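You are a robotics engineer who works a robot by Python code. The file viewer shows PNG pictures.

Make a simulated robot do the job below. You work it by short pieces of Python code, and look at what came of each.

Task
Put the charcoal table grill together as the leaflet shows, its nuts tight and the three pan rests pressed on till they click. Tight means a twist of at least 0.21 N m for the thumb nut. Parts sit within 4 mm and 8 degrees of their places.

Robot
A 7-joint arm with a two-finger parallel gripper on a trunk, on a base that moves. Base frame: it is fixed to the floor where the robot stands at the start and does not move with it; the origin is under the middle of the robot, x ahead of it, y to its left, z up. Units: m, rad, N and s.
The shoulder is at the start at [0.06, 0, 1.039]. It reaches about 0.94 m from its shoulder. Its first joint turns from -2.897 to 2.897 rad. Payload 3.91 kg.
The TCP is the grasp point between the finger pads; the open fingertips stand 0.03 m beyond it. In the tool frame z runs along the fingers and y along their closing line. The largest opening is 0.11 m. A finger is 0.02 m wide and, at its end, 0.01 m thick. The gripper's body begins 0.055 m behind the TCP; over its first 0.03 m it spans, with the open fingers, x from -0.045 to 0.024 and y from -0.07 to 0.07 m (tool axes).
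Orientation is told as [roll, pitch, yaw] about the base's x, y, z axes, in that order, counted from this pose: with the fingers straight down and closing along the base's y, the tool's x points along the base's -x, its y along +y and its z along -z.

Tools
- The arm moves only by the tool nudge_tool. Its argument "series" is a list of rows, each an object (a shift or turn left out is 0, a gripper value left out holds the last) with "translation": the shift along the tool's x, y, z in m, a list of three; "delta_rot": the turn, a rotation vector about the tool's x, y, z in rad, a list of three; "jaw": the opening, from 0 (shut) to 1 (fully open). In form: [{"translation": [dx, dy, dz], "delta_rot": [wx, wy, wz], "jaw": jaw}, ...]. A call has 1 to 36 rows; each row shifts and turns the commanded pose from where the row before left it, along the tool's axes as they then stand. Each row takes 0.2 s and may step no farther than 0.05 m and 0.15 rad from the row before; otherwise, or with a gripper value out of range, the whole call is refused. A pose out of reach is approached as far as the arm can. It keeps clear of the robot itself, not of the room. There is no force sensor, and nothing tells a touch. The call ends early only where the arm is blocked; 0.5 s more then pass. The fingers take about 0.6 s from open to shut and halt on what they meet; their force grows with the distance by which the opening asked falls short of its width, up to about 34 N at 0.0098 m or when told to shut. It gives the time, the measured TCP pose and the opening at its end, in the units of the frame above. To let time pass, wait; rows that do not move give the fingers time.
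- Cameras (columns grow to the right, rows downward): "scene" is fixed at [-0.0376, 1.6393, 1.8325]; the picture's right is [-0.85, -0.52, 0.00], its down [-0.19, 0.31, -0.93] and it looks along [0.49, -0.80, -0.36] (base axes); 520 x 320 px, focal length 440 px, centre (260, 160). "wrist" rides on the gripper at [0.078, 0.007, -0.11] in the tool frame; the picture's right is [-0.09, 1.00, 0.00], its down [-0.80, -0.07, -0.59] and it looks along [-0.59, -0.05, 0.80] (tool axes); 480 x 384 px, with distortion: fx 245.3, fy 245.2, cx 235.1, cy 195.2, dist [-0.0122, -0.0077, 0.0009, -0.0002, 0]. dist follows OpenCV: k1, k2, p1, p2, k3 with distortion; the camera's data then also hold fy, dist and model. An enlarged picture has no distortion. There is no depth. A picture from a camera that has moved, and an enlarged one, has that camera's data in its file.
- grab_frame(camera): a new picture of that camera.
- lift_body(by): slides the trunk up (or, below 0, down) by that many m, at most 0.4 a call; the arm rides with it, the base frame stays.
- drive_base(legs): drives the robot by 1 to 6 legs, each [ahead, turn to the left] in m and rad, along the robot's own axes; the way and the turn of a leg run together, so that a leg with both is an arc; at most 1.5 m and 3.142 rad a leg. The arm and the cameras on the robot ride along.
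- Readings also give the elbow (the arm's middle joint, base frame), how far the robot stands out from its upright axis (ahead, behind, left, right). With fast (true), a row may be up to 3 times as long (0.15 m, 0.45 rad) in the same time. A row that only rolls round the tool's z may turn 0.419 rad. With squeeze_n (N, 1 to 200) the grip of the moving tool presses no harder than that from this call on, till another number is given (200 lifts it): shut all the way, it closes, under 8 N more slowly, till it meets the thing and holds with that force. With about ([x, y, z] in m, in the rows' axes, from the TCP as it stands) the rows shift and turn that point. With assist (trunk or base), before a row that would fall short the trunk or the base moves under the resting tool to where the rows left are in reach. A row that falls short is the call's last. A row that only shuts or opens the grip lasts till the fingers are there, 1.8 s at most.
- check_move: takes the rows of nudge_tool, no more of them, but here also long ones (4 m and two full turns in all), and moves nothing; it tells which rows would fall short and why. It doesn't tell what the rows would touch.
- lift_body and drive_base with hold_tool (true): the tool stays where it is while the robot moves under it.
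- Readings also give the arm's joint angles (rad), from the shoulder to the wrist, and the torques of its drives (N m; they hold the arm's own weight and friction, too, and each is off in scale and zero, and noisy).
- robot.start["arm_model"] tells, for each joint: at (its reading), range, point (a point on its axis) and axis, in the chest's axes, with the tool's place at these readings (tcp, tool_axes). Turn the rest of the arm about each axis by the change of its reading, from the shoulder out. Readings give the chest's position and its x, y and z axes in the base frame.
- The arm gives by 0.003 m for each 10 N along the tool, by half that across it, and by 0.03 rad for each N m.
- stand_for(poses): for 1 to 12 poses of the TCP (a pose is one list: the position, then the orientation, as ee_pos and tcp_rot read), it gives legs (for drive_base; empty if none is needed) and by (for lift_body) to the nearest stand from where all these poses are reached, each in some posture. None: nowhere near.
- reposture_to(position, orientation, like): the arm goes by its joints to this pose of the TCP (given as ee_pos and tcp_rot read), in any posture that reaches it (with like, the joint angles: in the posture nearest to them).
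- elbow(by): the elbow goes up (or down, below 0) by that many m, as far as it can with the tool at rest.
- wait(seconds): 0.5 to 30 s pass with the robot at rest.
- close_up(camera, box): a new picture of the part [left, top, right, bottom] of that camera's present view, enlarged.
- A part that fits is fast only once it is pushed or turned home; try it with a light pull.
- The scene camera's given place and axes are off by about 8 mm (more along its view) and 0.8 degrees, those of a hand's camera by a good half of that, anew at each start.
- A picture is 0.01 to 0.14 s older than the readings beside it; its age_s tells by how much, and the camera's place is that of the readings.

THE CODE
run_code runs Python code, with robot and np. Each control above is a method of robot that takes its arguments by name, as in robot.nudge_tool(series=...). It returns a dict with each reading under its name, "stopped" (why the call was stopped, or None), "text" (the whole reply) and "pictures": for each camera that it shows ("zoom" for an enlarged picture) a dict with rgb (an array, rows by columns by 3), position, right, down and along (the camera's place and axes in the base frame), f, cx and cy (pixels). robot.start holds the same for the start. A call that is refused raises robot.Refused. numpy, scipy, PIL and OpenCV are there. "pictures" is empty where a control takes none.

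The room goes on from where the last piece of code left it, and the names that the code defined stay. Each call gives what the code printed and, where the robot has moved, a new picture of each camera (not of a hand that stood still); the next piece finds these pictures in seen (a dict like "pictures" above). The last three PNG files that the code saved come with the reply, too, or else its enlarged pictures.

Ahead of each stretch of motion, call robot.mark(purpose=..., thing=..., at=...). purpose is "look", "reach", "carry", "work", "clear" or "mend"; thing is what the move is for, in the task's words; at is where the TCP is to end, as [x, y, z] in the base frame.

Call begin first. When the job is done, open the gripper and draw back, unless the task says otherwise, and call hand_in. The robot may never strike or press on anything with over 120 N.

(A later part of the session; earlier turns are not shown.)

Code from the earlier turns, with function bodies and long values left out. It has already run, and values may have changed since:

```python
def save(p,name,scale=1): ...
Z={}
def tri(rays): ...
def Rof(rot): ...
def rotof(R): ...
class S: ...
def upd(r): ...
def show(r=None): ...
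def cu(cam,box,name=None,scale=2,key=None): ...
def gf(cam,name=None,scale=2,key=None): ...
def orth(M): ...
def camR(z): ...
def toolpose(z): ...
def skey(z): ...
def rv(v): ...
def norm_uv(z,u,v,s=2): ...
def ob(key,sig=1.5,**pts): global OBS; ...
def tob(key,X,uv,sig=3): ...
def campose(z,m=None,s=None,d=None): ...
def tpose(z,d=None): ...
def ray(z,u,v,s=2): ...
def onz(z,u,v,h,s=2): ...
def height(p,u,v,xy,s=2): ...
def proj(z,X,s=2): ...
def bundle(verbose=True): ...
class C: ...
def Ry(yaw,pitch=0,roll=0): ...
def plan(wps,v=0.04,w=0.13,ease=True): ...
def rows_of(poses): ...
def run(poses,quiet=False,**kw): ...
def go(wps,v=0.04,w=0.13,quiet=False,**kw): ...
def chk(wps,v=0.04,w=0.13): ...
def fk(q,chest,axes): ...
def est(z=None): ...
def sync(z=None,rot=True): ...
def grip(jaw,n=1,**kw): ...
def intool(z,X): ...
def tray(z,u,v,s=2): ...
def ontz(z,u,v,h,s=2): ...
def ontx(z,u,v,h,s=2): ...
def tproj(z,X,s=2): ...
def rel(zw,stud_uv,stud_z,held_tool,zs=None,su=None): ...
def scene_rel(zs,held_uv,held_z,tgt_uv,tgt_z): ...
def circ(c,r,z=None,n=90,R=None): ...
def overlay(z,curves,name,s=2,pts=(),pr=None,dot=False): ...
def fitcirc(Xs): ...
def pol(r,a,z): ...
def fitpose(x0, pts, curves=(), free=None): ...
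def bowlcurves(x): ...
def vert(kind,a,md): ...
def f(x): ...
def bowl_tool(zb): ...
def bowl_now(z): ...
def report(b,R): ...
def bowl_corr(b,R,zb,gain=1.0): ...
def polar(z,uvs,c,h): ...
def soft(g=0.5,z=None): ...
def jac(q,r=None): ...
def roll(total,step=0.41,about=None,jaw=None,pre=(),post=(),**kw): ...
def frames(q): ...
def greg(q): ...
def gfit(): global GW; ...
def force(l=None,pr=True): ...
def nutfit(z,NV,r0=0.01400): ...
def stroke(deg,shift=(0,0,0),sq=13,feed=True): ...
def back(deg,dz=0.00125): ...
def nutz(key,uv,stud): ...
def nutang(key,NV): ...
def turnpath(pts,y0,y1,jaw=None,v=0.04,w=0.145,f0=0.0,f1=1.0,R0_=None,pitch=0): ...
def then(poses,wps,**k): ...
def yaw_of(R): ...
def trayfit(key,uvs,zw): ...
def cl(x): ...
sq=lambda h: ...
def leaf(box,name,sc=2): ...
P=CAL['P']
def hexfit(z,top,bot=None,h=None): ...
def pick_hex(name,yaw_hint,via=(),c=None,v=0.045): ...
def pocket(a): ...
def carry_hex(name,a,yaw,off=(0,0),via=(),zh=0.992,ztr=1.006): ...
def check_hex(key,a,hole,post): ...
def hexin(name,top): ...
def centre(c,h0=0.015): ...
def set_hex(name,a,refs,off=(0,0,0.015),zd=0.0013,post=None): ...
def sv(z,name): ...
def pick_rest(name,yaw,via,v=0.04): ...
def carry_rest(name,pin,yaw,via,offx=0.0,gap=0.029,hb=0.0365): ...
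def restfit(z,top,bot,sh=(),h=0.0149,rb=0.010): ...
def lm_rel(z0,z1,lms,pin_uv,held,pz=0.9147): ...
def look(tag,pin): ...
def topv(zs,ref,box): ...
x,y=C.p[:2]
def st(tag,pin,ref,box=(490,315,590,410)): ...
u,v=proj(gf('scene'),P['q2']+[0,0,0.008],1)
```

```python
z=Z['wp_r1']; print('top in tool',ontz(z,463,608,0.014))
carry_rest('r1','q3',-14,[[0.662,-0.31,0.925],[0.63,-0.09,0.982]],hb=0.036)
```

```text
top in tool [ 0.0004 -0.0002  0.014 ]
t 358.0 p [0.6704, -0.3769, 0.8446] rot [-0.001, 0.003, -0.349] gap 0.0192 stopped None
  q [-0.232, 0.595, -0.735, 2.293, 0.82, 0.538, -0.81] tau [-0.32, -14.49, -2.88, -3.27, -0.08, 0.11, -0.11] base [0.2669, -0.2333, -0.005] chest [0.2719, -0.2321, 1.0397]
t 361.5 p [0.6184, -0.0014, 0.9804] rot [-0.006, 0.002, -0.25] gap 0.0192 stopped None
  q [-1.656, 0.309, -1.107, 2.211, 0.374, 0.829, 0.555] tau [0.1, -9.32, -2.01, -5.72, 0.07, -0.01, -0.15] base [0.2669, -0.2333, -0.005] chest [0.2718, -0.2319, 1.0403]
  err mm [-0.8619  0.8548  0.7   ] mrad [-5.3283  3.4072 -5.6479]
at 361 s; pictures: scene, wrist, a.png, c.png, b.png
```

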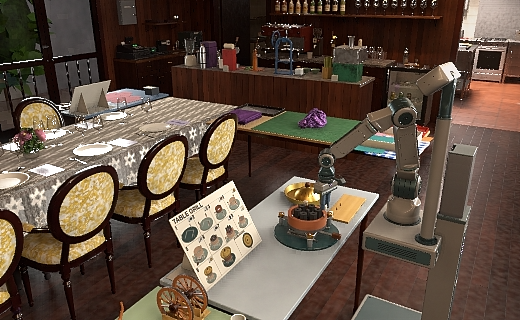

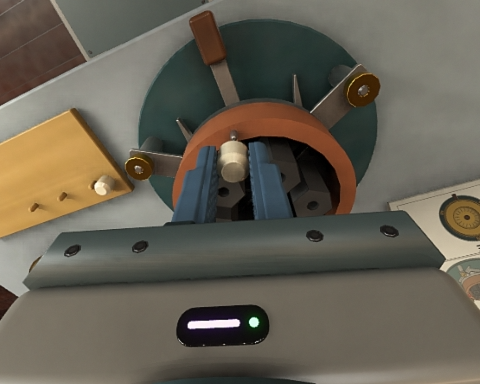

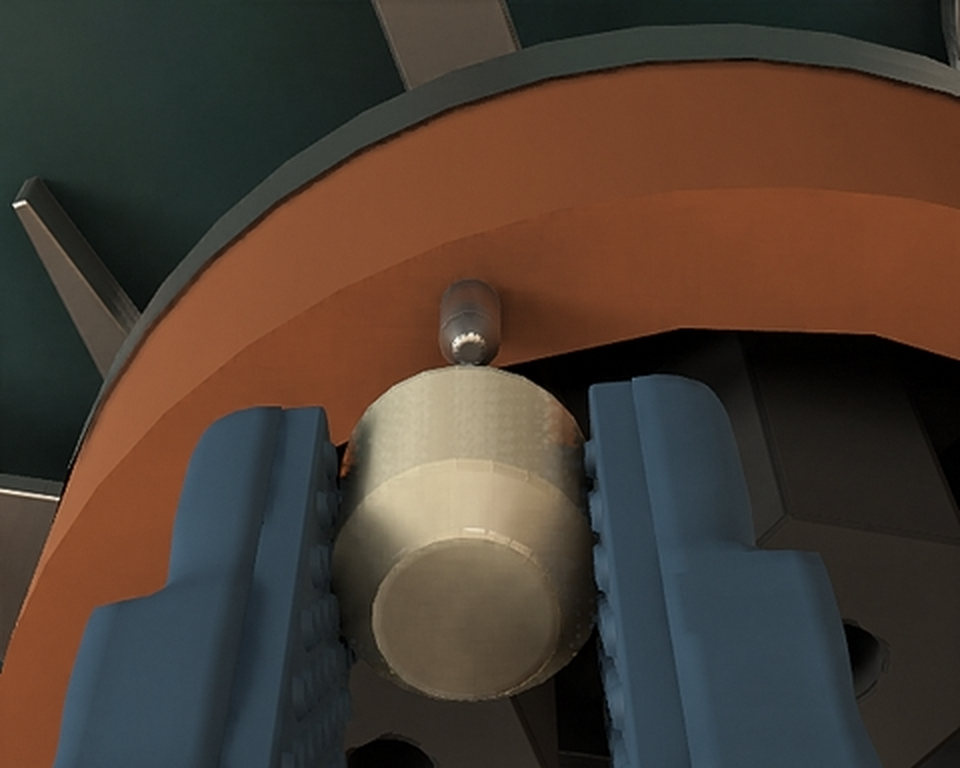

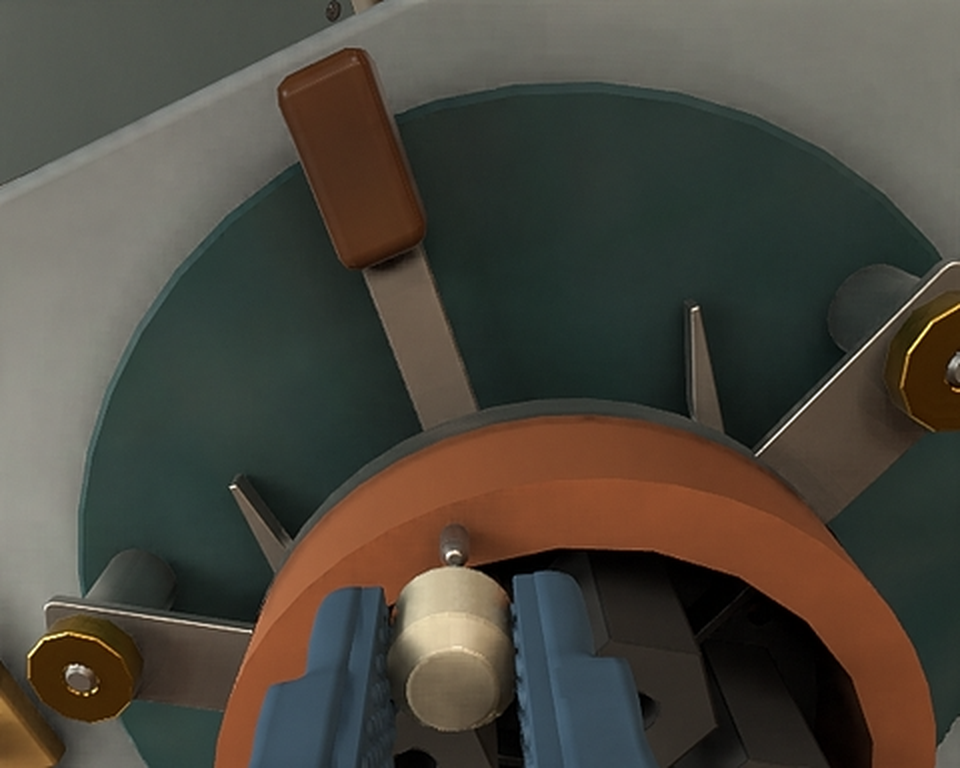

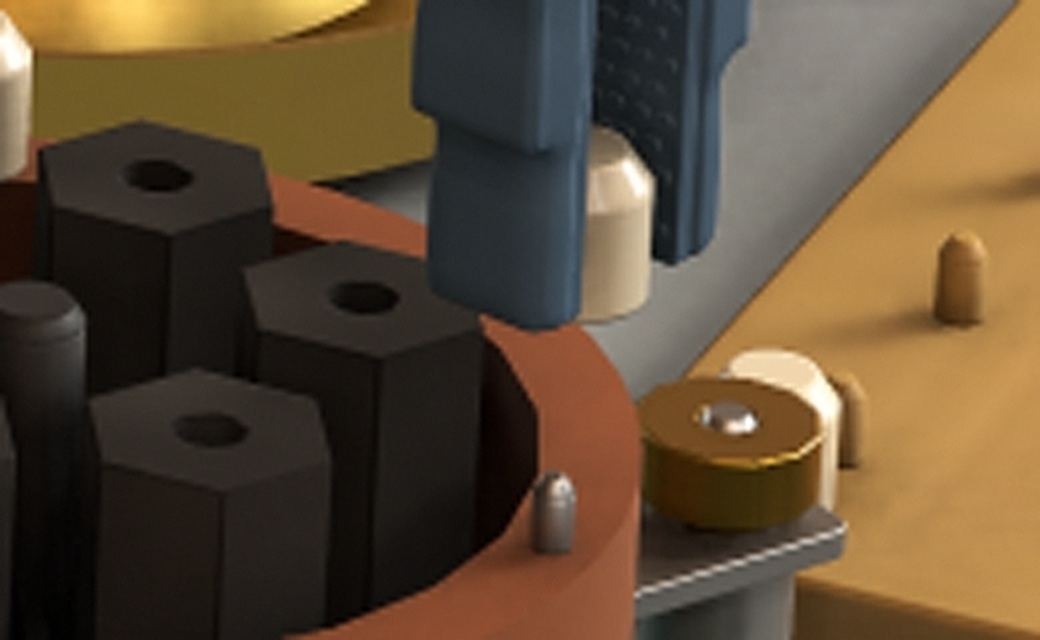

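```python
z=Z['wh_r1']
ct,cb=restfit(z,[(372,613),(560,615),(466,533),(468,699),(400,557),(535,560)],[(468,365),(400,386),(540,385),(360,422),(575,420)],h=0.0140,rb=0.0104)
p,R=tpose(z); print(p,'pin',onz(z,469,351,0.9147), intool(z,onz(z,469,351,0.9147)))
d=rel(z,(469,351),0.9147,[cb[0],cb[1],0.036])
zs=Z['sh_r1']; pin=onz(z,469,351,0.9147); hp=height(zs,555,476,pin[:2]); print(hp)
Hb=p+R@[cb[0],cb[1],0.036]; sh=onz(zs,555,476,0.9147)-pin
overlay(zs,[circ(Hb+sh+[0,0,h],r,n=36) for h,r in ((0,0.0106),(0.017,0.0106),(0.0222,0.007))],'a.png')
overlay(Z['so2_r2'],[circ(onz(Z['so2_r2'],538,341,0.9252)+[0,0,h-0.0222],r,n=36) for h,r in ((0,0.0106),(0.017,0.0106),(0.0222,0.007))],'b.png')
```

```text
top [-0.0005 -0.    ] 0.007063495212344356
bottom [-0.0006  0.0002] [ 0.06 -0.12  0.05  0.05 -0.06] (array([-0.0006,  0.0002]), np.float64(0.010357238189568137))
[ 0.6178 -0.0018  0.9806] pin [ 0.6195 -0.0026  0.9147] [-0.002  -0.      0.0659]
wrist says move [ 1.1343 -0.6084]
0.9150105852176502
at 361 s; pictures: a.png, b.png
```

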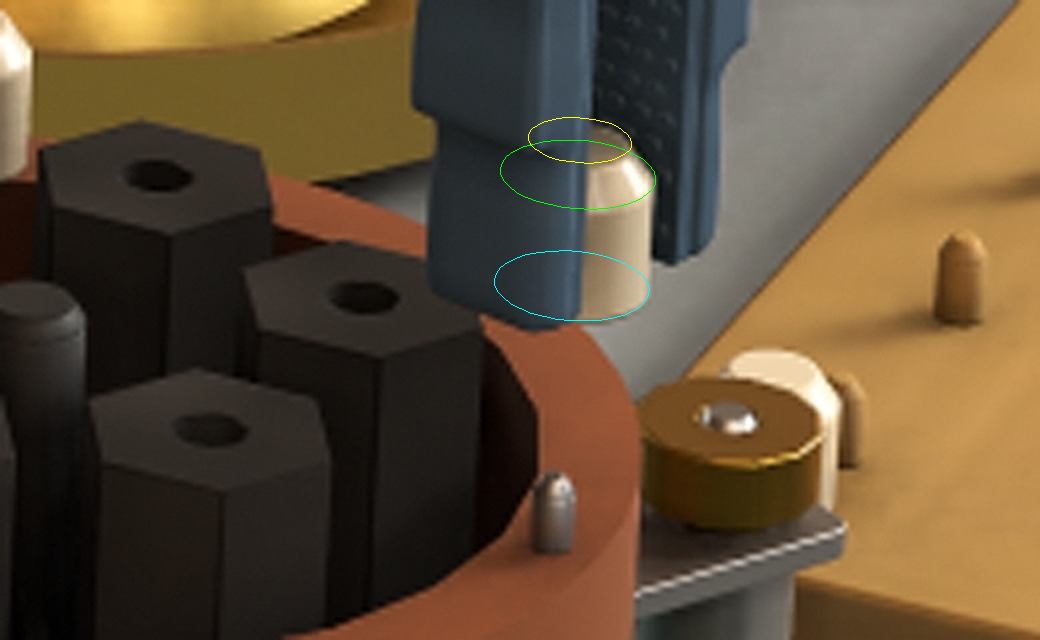

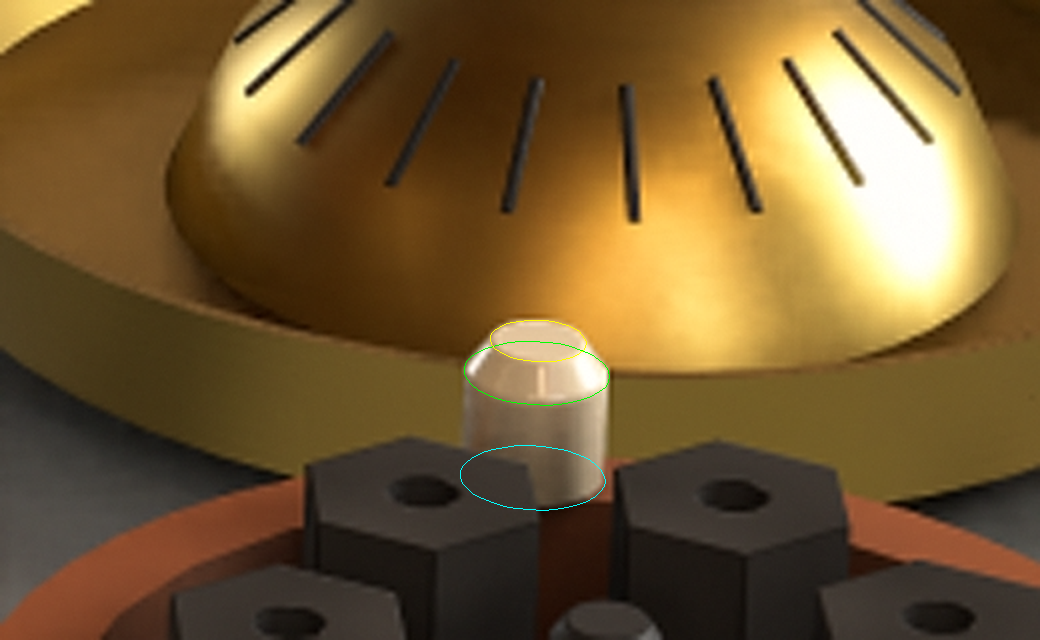

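```python
def press_rest(name,pin,xy,zhome,box):
    x,y=xy
    robot.mark(purpose='work',thing='pan rest',at=[x,y,zhome])
    go([([x,y,zhome+0.016],None,None,0.011),([x,y,zhome+0.005],None,None,0.004)],quiet=True); F,_=force(); print(S.p,C.p)
    if F[2]<-8: look('x_'+name,pin); return False
    go([([x,y,zhome-0.0078],None,None,0.003),([x,y,zhome-0.0078],None,None)],quiet=True); look('i_'+name,pin); F=st('k_'+name,pin,'i_'+name,box)
    if F[2]>-17 or F[2]<-33: return False
    zp=C.p[2]+(0.5*(-F[2]+25.5)+5.0)/3300
    go([([x,y,zp-0.002],None,None,0.004),([x,y,zp],None,None,0.0012)],quiet=True); F=st('u_'+name,pin,'i_'+name,box)
    return True
press_rest('r1','q3',C.p[:2]+0.6*d,0.9394,(575,300,650,470))
```

```text
force by hand ~ [ 2.8 -3.  -4.1] j7 twist -0.03 res [ 1.45  1.45 -0.97  0.82 -0.65 -0.41 -0.03]
[ 0.6196 -0.003   0.9436] [ 0.6199 -0.0026  0.9444]
cmd 0.9316 p [ 0.6198 -0.0019  0.9394] F [  3.7  -4.3 -24.6] scene shift (0.0, 0.0, 1.0) in hand (0.0, 0.0, 1.0)
cmd 0.9407 p [ 0.6198 -0.0018  0.9394] F [ 1.  -4.3  7.3] scene shift (0.0, 0.0, 1.0) in hand (0.0, 0.0, 1.0)
at 366 s; pictures: scene, wrist, a.png, b.png
```

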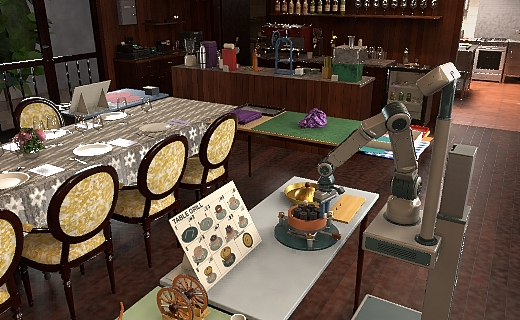

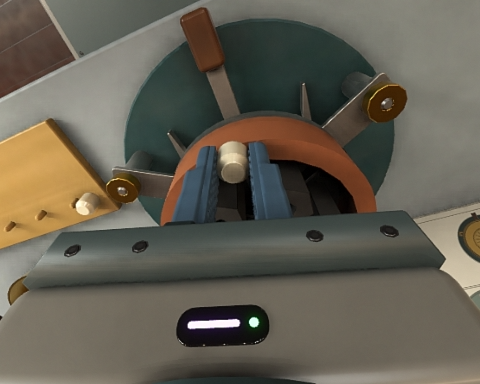

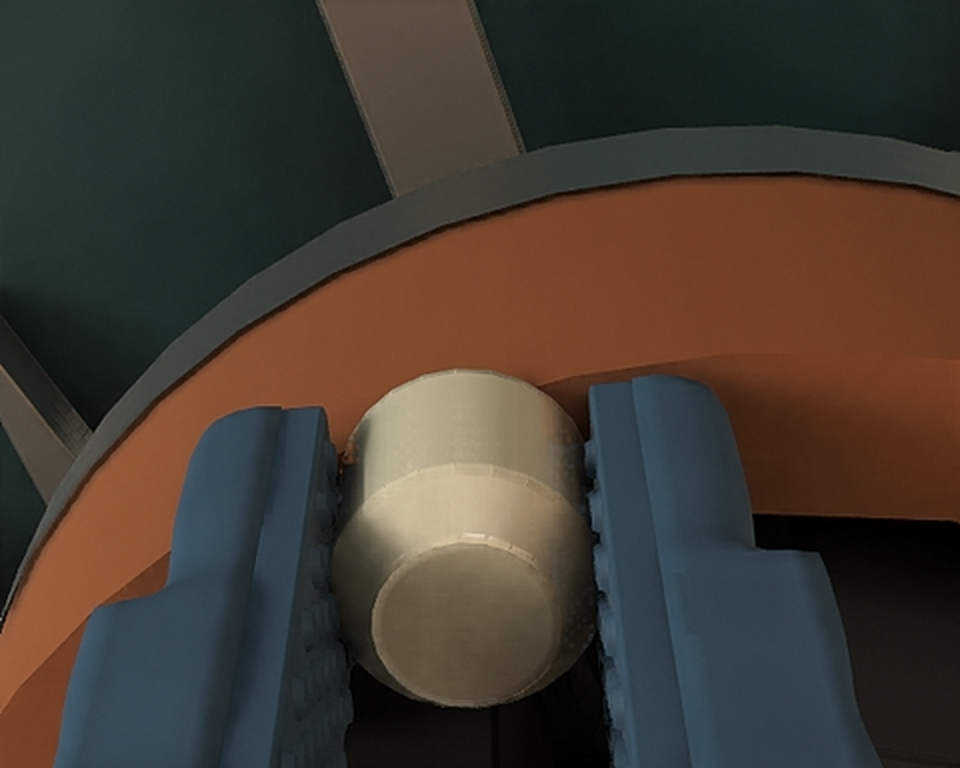

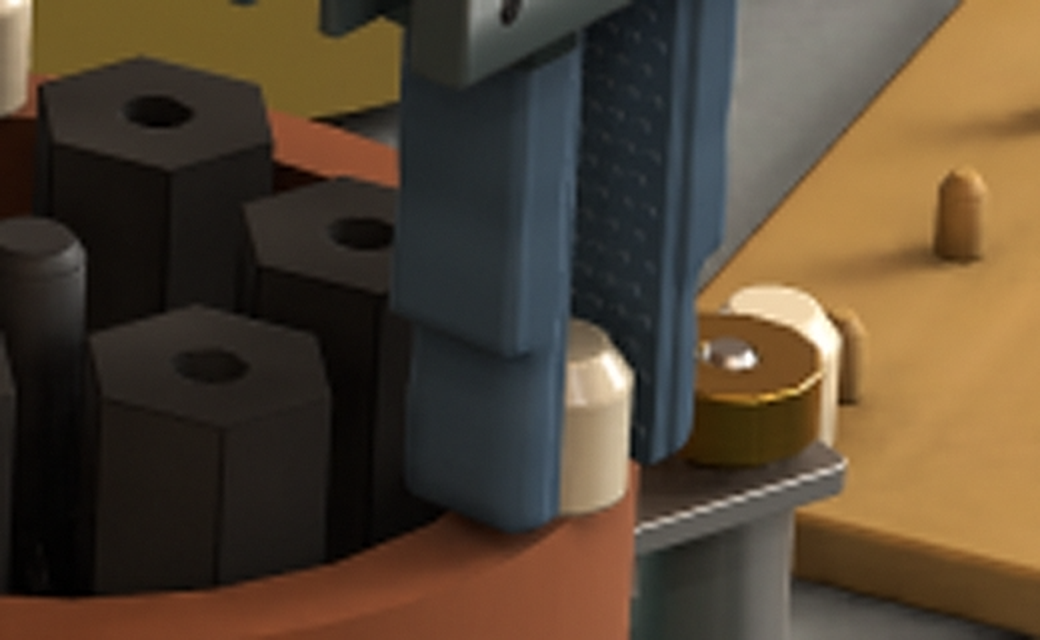

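```python
x,y=C.p[:2]
robot.mark(purpose='clear',thing='pan rest',at=[x,y,0.975])
go([([x-0.0002,y+0.0006,0.9388],None,None,0.003)],quiet=True); grip(0.29)
pick_rest('r3',68,[C.p+[0,0,0.035],[0.628,-0.06,0.98],[0.66,-0.185,0.93]])
u,v=proj(gf('scene'),P['q3']+[0,0,0.008],1); cu('scene',[int(u-13),int(v-10),int(u+13),int(v+10)],'c.png',key='so2_r1');
```

```text
t 367.5 p [0.6198, -0.0016, 0.9393] rot [0.001, 0.003, -0.242] gap 0.0321 stopped None
  q [-1.539, 0.396, -0.998, 2.253, 0.508, 0.737, 0.424] tau [-0.48, -10.36, -2.23, -5.22, -0.03, 0.03, -0.06] base [0.2669, -0.2333, -0.005] chest [0.2712, -0.2308, 1.039]
t 371.0 p [0.664, -0.2022, 0.8433] rot [0.007, 0.004, 1.183] gap 0.0387 stopped None
  q [-0.555, 0.473, -0.522, 2.403, 0.634, 0.398, -1.7] tau [-0.52, -13.67, -1.22, -2.59, -0.09, 0.1, -0.05] base [0.2669, -0.2333, -0.005] chest [0.2712, -0.2308, 1.0386]
  err mm [-0.7 -0.3 -2.2] mrad [-1.0712  7.9908 -3.8379]
expect [456.8312 642.7878]
at 371 s; pictures: scene, wrist, a.png, b.png, c.png
```

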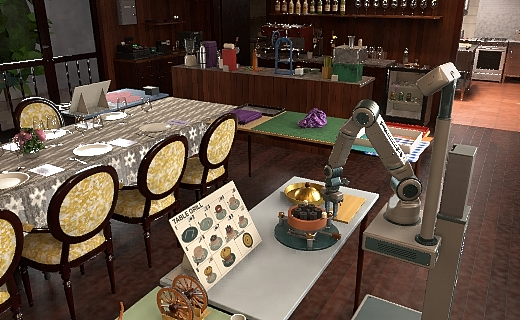

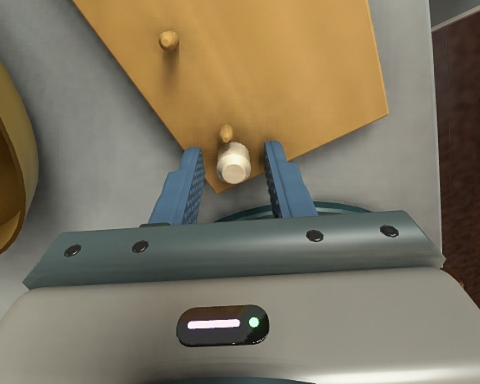

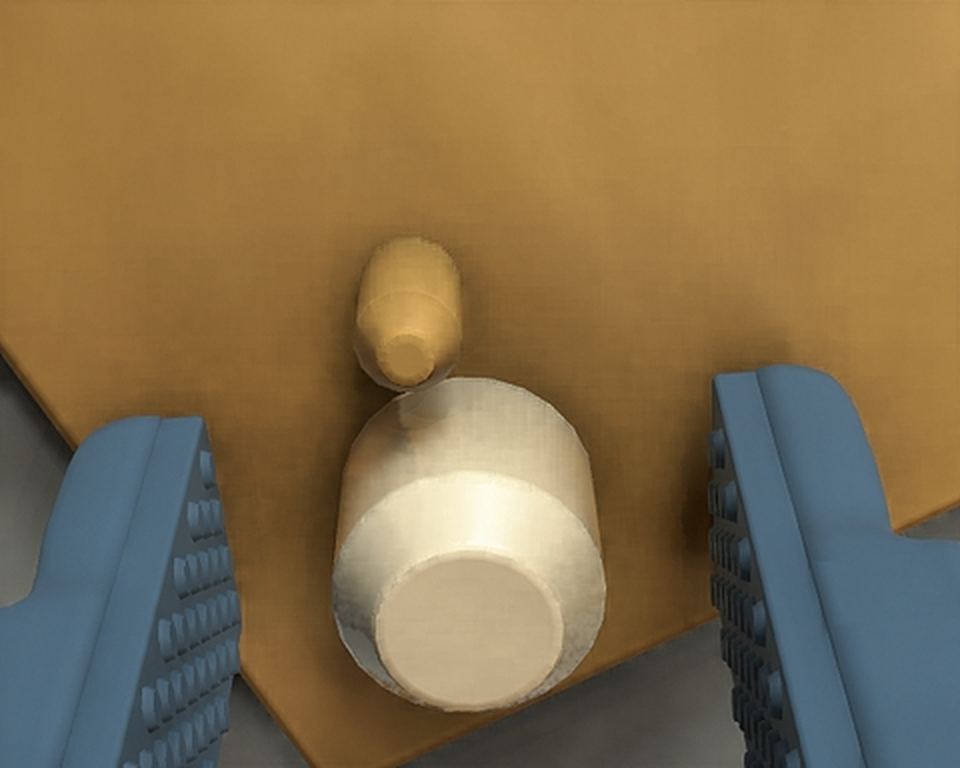

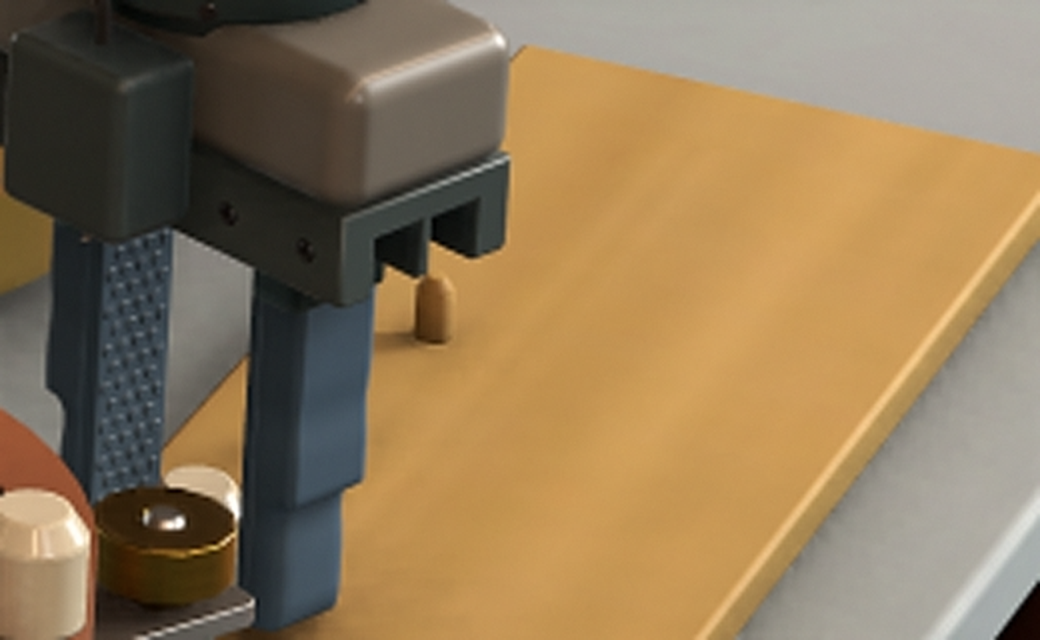

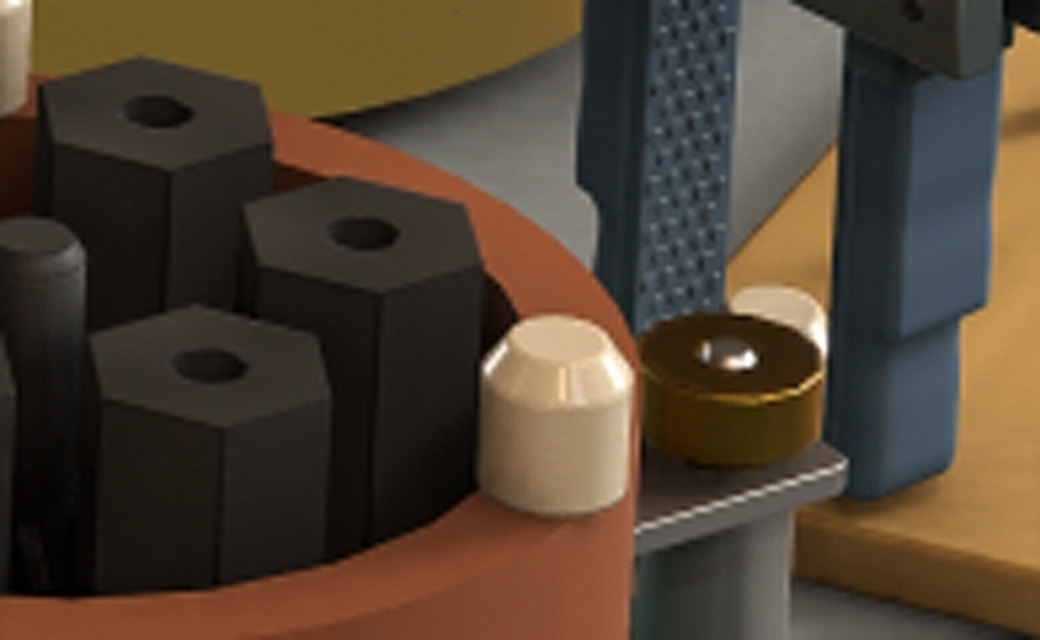

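```python
z=Z['wp_r3']
for h in (0.012,0.013,0.014): restfit(z,[(375,628),(564,630),(469,546),(470,710),(402,572),(538,574)],[(466,377),(400,398),(540,396),(360,438),(578,436)],h=h,rb=0.0104)
carry_rest('r3','q1',62,[[0.672,-0.18,0.94],[0.692,-0.11,0.982],[0.732,0.05,0.984]],hb=0.035,offx=-0.001)
```

```text
top [-0.0004  0.0002] 0.006943646550136096
bottom [-0.0008  0.0003] [ 0.1  -0.06  0.08 -0.07 -0.15] (array([-0.0004,  0.0003]), np.float64(0.010081776558320984))
top [-0.001   0.0002] 0.007000268901451982
bottom [-0.0012  0.0002] [ 0.08 -0.06  0.07 -0.05 -0.13] (array([-0.0009,  0.0002]), np.float64(0.010151483520558889))
top [-0.0016  0.0001] 0.007056891252767868
bottom [-0.0017  0.0002] [ 0.06 -0.07  0.07 -0.02 -0.1 ] (array([-0.0014,  0.0002]), np.float64(0.010221190482796782))
t 371.6 p [0.664, -0.2023, 0.8434] rot [0.007, 0.004, 1.183] gap 0.0195 stopped None
  q [-0.555, 0.473, -0.522, 2.403, 0.634, 0.398, -1.7] tau [-0.18, -13.32, -1.15, -3.05, -0.09, 0.05, -0.1] base [0.2669, -0.2333, -0.005] chest [0.2721, -0.2319, 1.039]
t 374.8 p [0.7405, 0.0711, 0.978] rot [0.002, 0.0, 1.085] gap 0.0194 stopped None
  q [-1.138, 0.553, -0.67, 1.744, 0.403, 0.988, -0.775] tau [-0.02, -17.82, -2.67, -6.21, -0.04, -0.01, -0.16] base [0.2669, -0.2333, -0.005] chest [0.2714, -0.2313, 1.0393]
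  err mm [ 2.4093  0.6888 -0.7   ] mrad [0.9364 1.7673 2.8959]
at 375 s; pictures: scene, wrist, a.png, c.png, b.png
```

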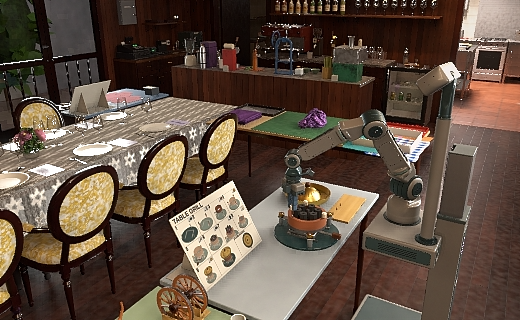

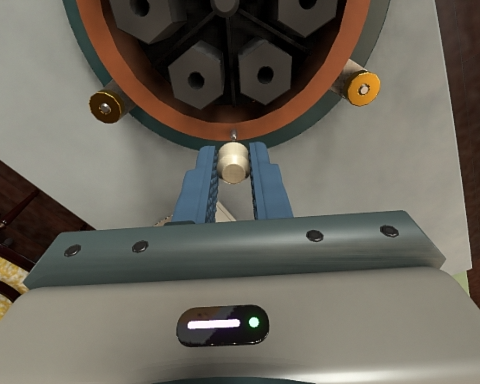

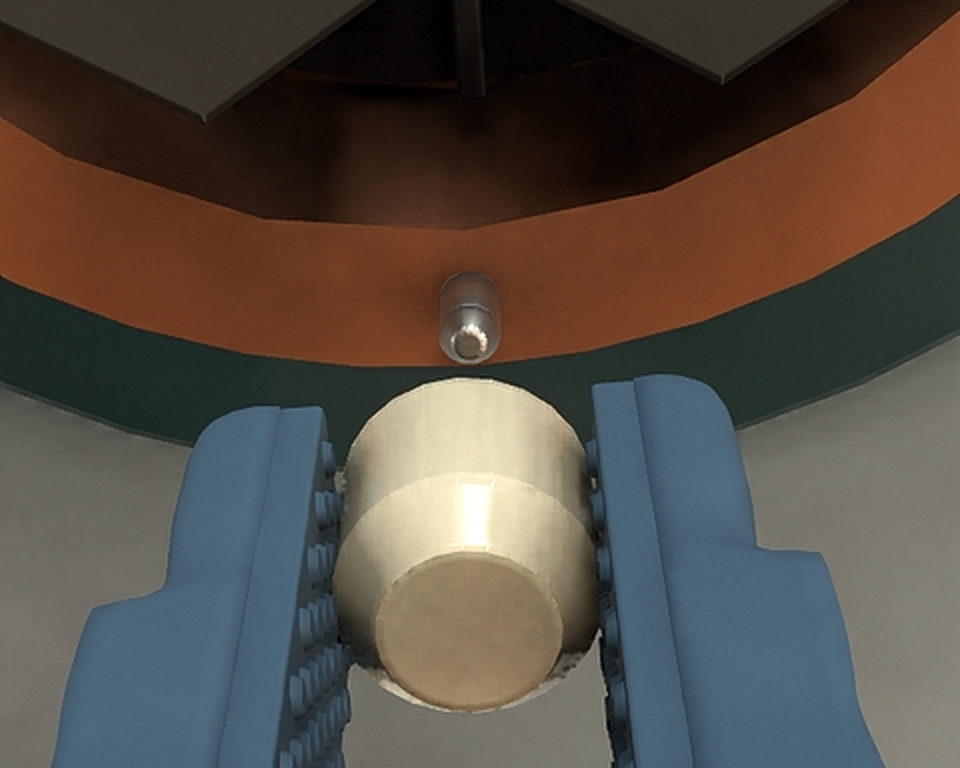

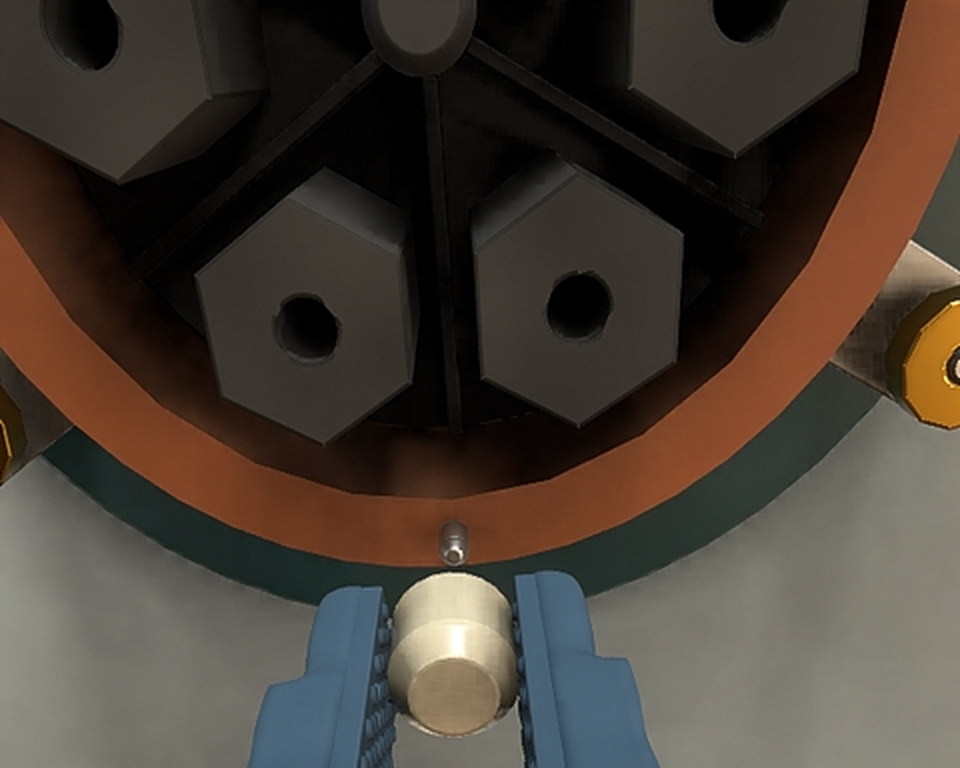

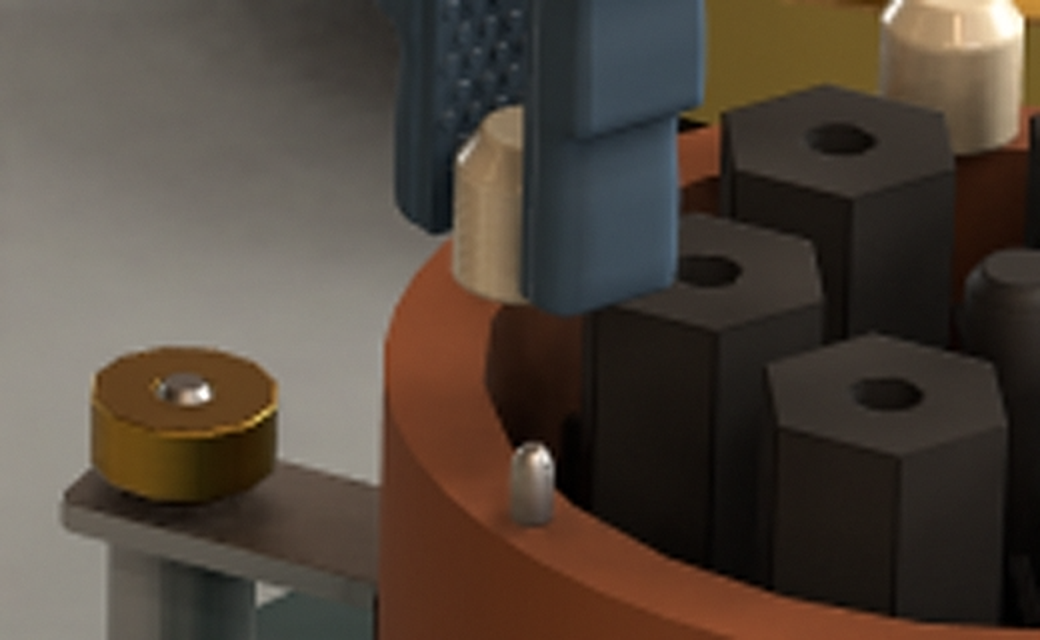

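```python
z=Z['wh_r3']
ct,cb=restfit(z,[(375,628),(564,630),(469,547),(470,711),(402,573),(538,575)],[(468,377),(400,398),(540,396),(360,436),(578,434)],h=0.0130,rb=0.0104)
p,R=tpose(z); pin=onz(z,469,342,0.9147); print(p,'pin',pin, intool(z,pin))
d=rel(z,(469,342),0.9147,[cb[0],cb[1],0.035])
zs=Z['sh_r3']; print(height(zs,534,447,pin[:2]))
Hb=p+R@[cb[0],cb[1],0.035]; sh=onz(zs,534,447,0.9147)-pin
overlay(zs,[circ(Hb+sh+[0,0,h],r,n=36) for h,r in ((0,0.0106),(0.017,0.0106),(0.0222,0.007))],'a.png'); print(C.p)
```

```text
top [-0.0011  0.0002] 0.007004054414164515
bottom [-0.0012  0.0002] [ 0.05 -0.08  0.05  0.02 -0.06] (array([-0.0011,  0.0002]), np.float64(0.010329590224023926))
[0.7393 0.0715 0.9779] pin [0.7389 0.0716 0.9147] [0.0001 0.0002 0.0632]
wrist says move [-0.6459 -1.1389]
0.9156416233550095
[0.7381 0.0704 0.9787]
at 375 s; pictures: a.png
```

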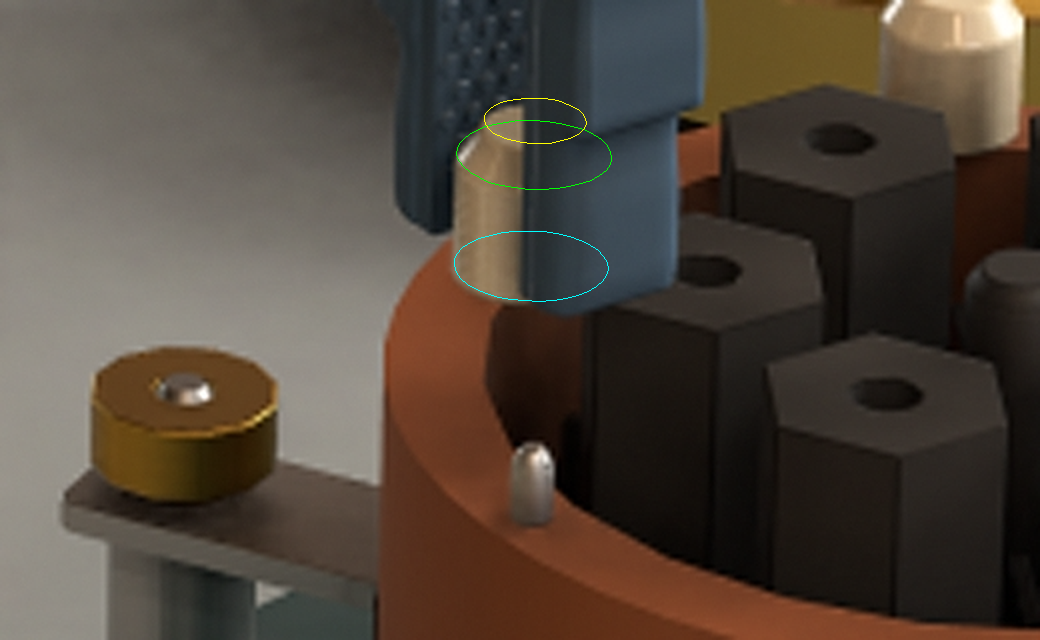

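```python
press_rest('r3','q1',C.p[:2]+0.7*d,0.9393,(440,330,520,520))
```

```text
force by hand ~ [ 0.7 -1.6 -0.8] j7 twist 0.0 res [ 0.87  0.37 -0.69  0.58 -0.3  -0.11  0.  ]
[0.7383 0.0708 0.9428] [0.7376 0.0696 0.9443]
cmd 0.9315 p [0.7379 0.0696 0.9406] F [  3.2  -1.9 -23.7] scene shift (0.0, 0.0, 1.0) in hand (0.0, 0.0, 1.0)
cmd 0.9405 p [0.738  0.0696 0.9405] F [-1.2 -3.5  1.4] scene shift (0.0, 0.0, 1.0) in hand (0.0, 1.0, 1.0)
at 379 s; pictures: scene, wrist, a.png, b.png
```

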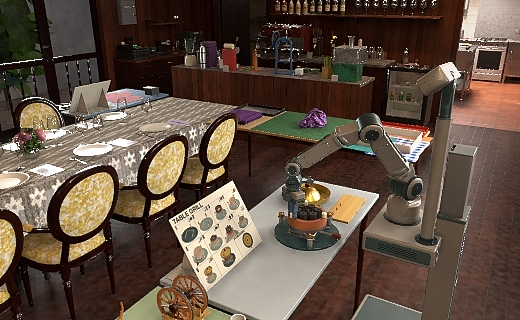

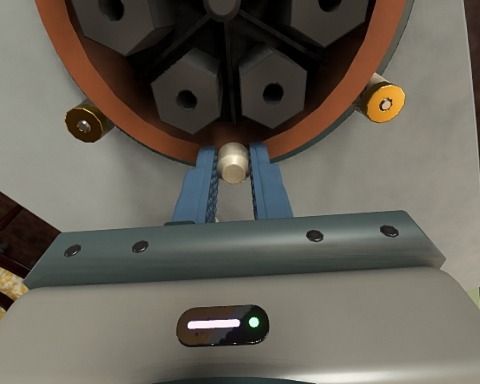

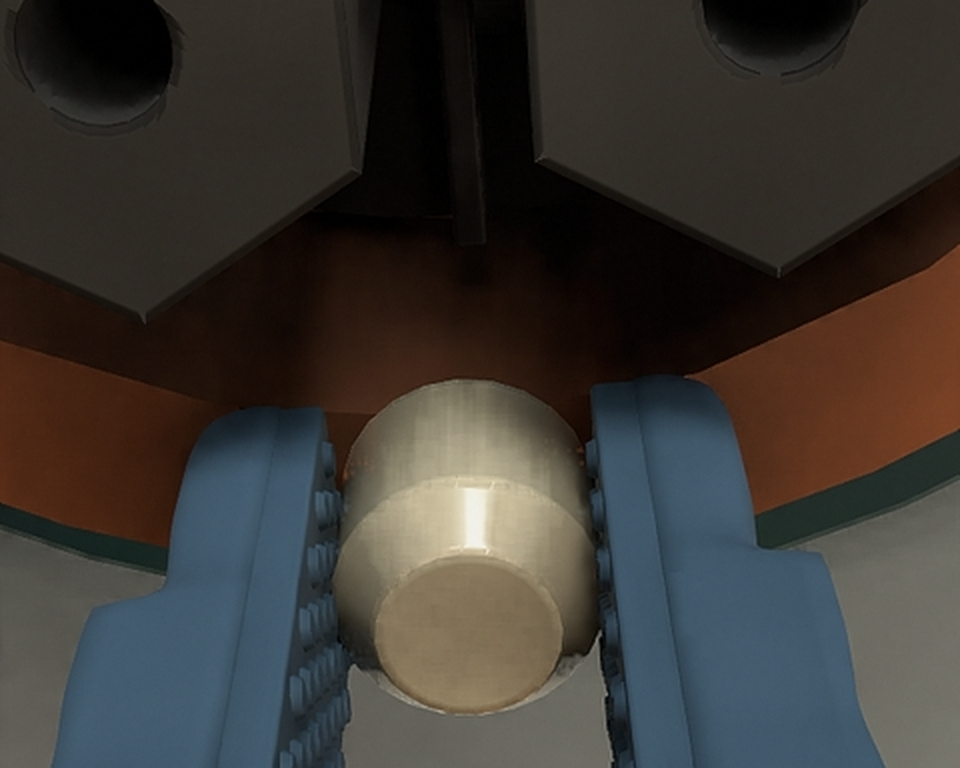

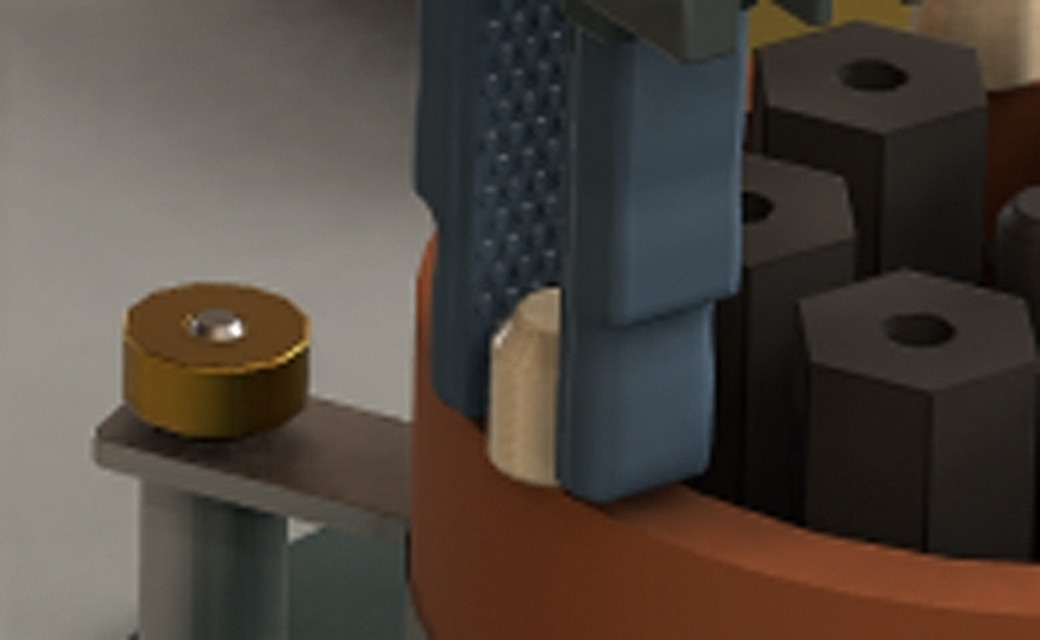

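```python
x,y=C.p[:2]
go([([x,y+0.0003,0.9421],None,None,0.001)],quiet=True); F=st('v_r3','q1','i_r3',(440,330,520,520))
z=Z['span']
for h in (0.826,0.828,0.83,0.832):
    X=np.array([onz(z,u,v,h) for u,v in [(121,330),(905,350),(515,501),(515,176),(250,455),(780,466),(250,214),(780,227),(150,395),(880,408)]]); c,r=fitcirc(X)
    print(h,c,r,(np.linalg.norm(X[:,:2]-c,axis=1)-r).round(4), 'knob z',height(z,517,180,c),onz(z,517,180,height(z,517,180,c)))
```

```text
cmd 0.9421 p [0.738  0.0697 0.9405] F [-1.3 -3.4  3.4] scene shift (0.0, 0.0, 1.0) in hand (0.0, 1.0, 0.99)
0.826 [ 0.8686 -0.3648] 0.1258857521527264 [-0.0005  0.0002 -0.0012  0.0007  0.0025 -0.0019 -0.004   0.0028  0.0021 -0.0008] knob z 0.8792617119092493 [ 0.8682 -0.365   0.8793]
0.828 [ 0.8667 -0.3608] 0.12563398205165469 [-0.0005  0.0002 -0.0012  0.0007  0.0025 -0.0019 -0.004   0.0028  0.002  -0.0008] knob z 0.8811551890791318 [ 0.8664 -0.361   0.8812]
0.83 [ 0.8649 -0.3568] 0.1253822119505787 [-0.0005  0.0002 -0.0012  0.0007  0.0025 -0.0019 -0.004   0.0028  0.002  -0.0008] knob z 0.8830486662490149 [ 0.8646 -0.357   0.883 ]
0.832 [ 0.8631 -0.3529] 0.12513044184950725 [-0.0005  0.0002 -0.0012  0.0007  0.0025 -0.0019 -0.004   0.0028  0.002  -0.0008] knob z 0.8849421434188975 [ 0.8628 -0.353   0.8849]
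at 380 s; pictures: scene, wrist, a.png, b.png
```

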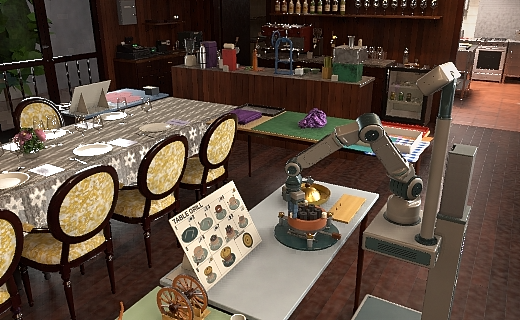

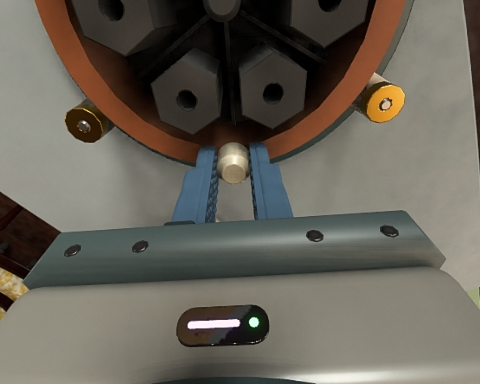

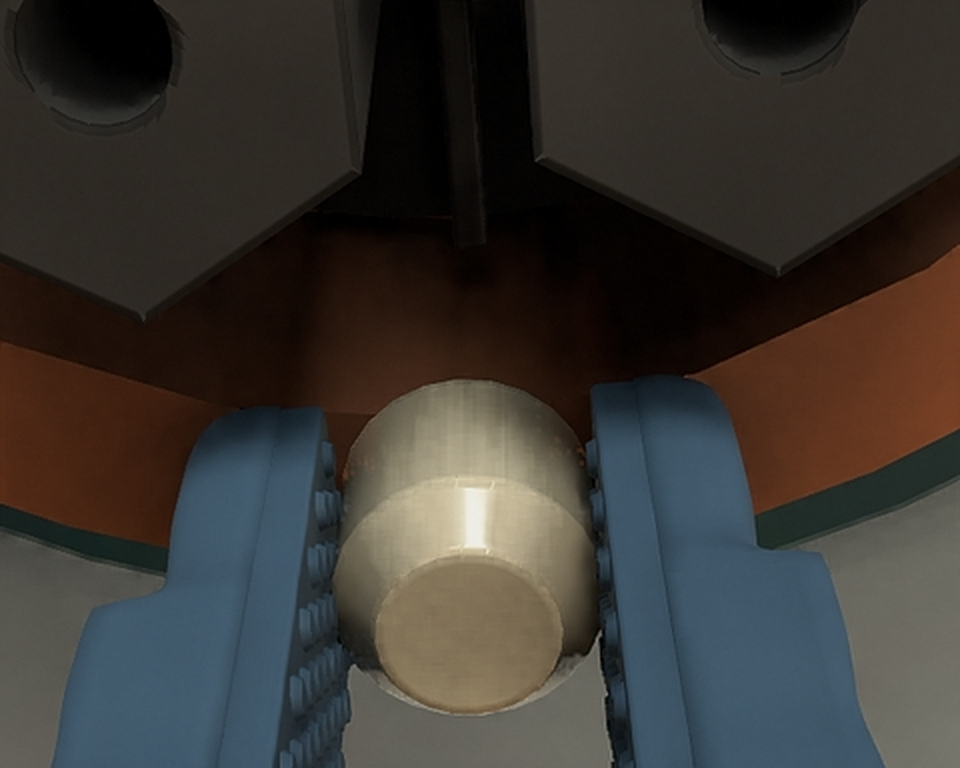

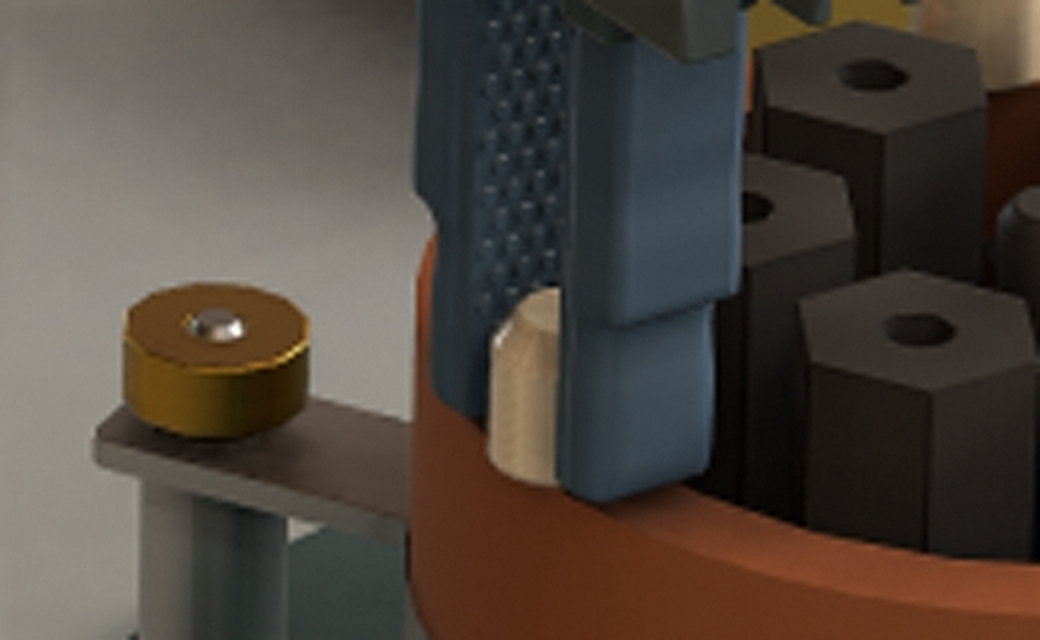

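```python
for i in range(3):
    r=robot.grab_frame(camera='scene'); print([k for k in r.keys()][:20] if i==0 else '', r.get('joint torques'))
# in-picture estimate of the free height: where would the hand be if the rest were loose?
za,zb=Z['sh_r3'],Z['sv_r3']
ha=height(za,580,312,P['q1'][:2]); hb_=height(zb,612,501,P['q1'][:2]); print('finger tip drop since hover',ha-hb_,'commanded drop',0.9787-C.p[2])
```

```text
['stopped', 'text', 'taken', 'pictures'] None
 None
 None
finger tip drop since hover 0.03911005337927531 commanded drop 0.036599999999999966
at 380 s; pictures: none, as the robot has not moved
```

```python
go([([x,y+0.0005,0.9425],None,None,0.001)],quiet=True); F=st('y_r3','q1','i_r3',(440,330,520,520)); force()
sv(Z['wf_b3'],'a.png'); print([k for k in Z if k.startswith('w') and Z[k].get('cam')=='wrist' and Z[k]['rgb'].shape[1]==480 and abs(Z[k]['f']-245.3)<1])
```

```text
cmd 0.9425 p [0.738  0.0697 0.9405] F [ 0.3 -0.2  4.8] scene shift (0.0, 0.0, 1.0) in hand (0.5, 1.0, 1.0)
  force by hand ~ [ 0.3 -0.2  4.8] j7 twist -0.01 res [-0.11 -1.69 -1.19 -1.54 -0.29  0.02 -0.01]
['w1', 'w12f', 'w13f', 'w14f', 'w15f', 'w16f', 'w52f', 'w56f', 'w58', 'w65f', 'wf_b3', 'wf_b1']
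at 380 s; pictures: scene, wrist, b.png, a.png
```

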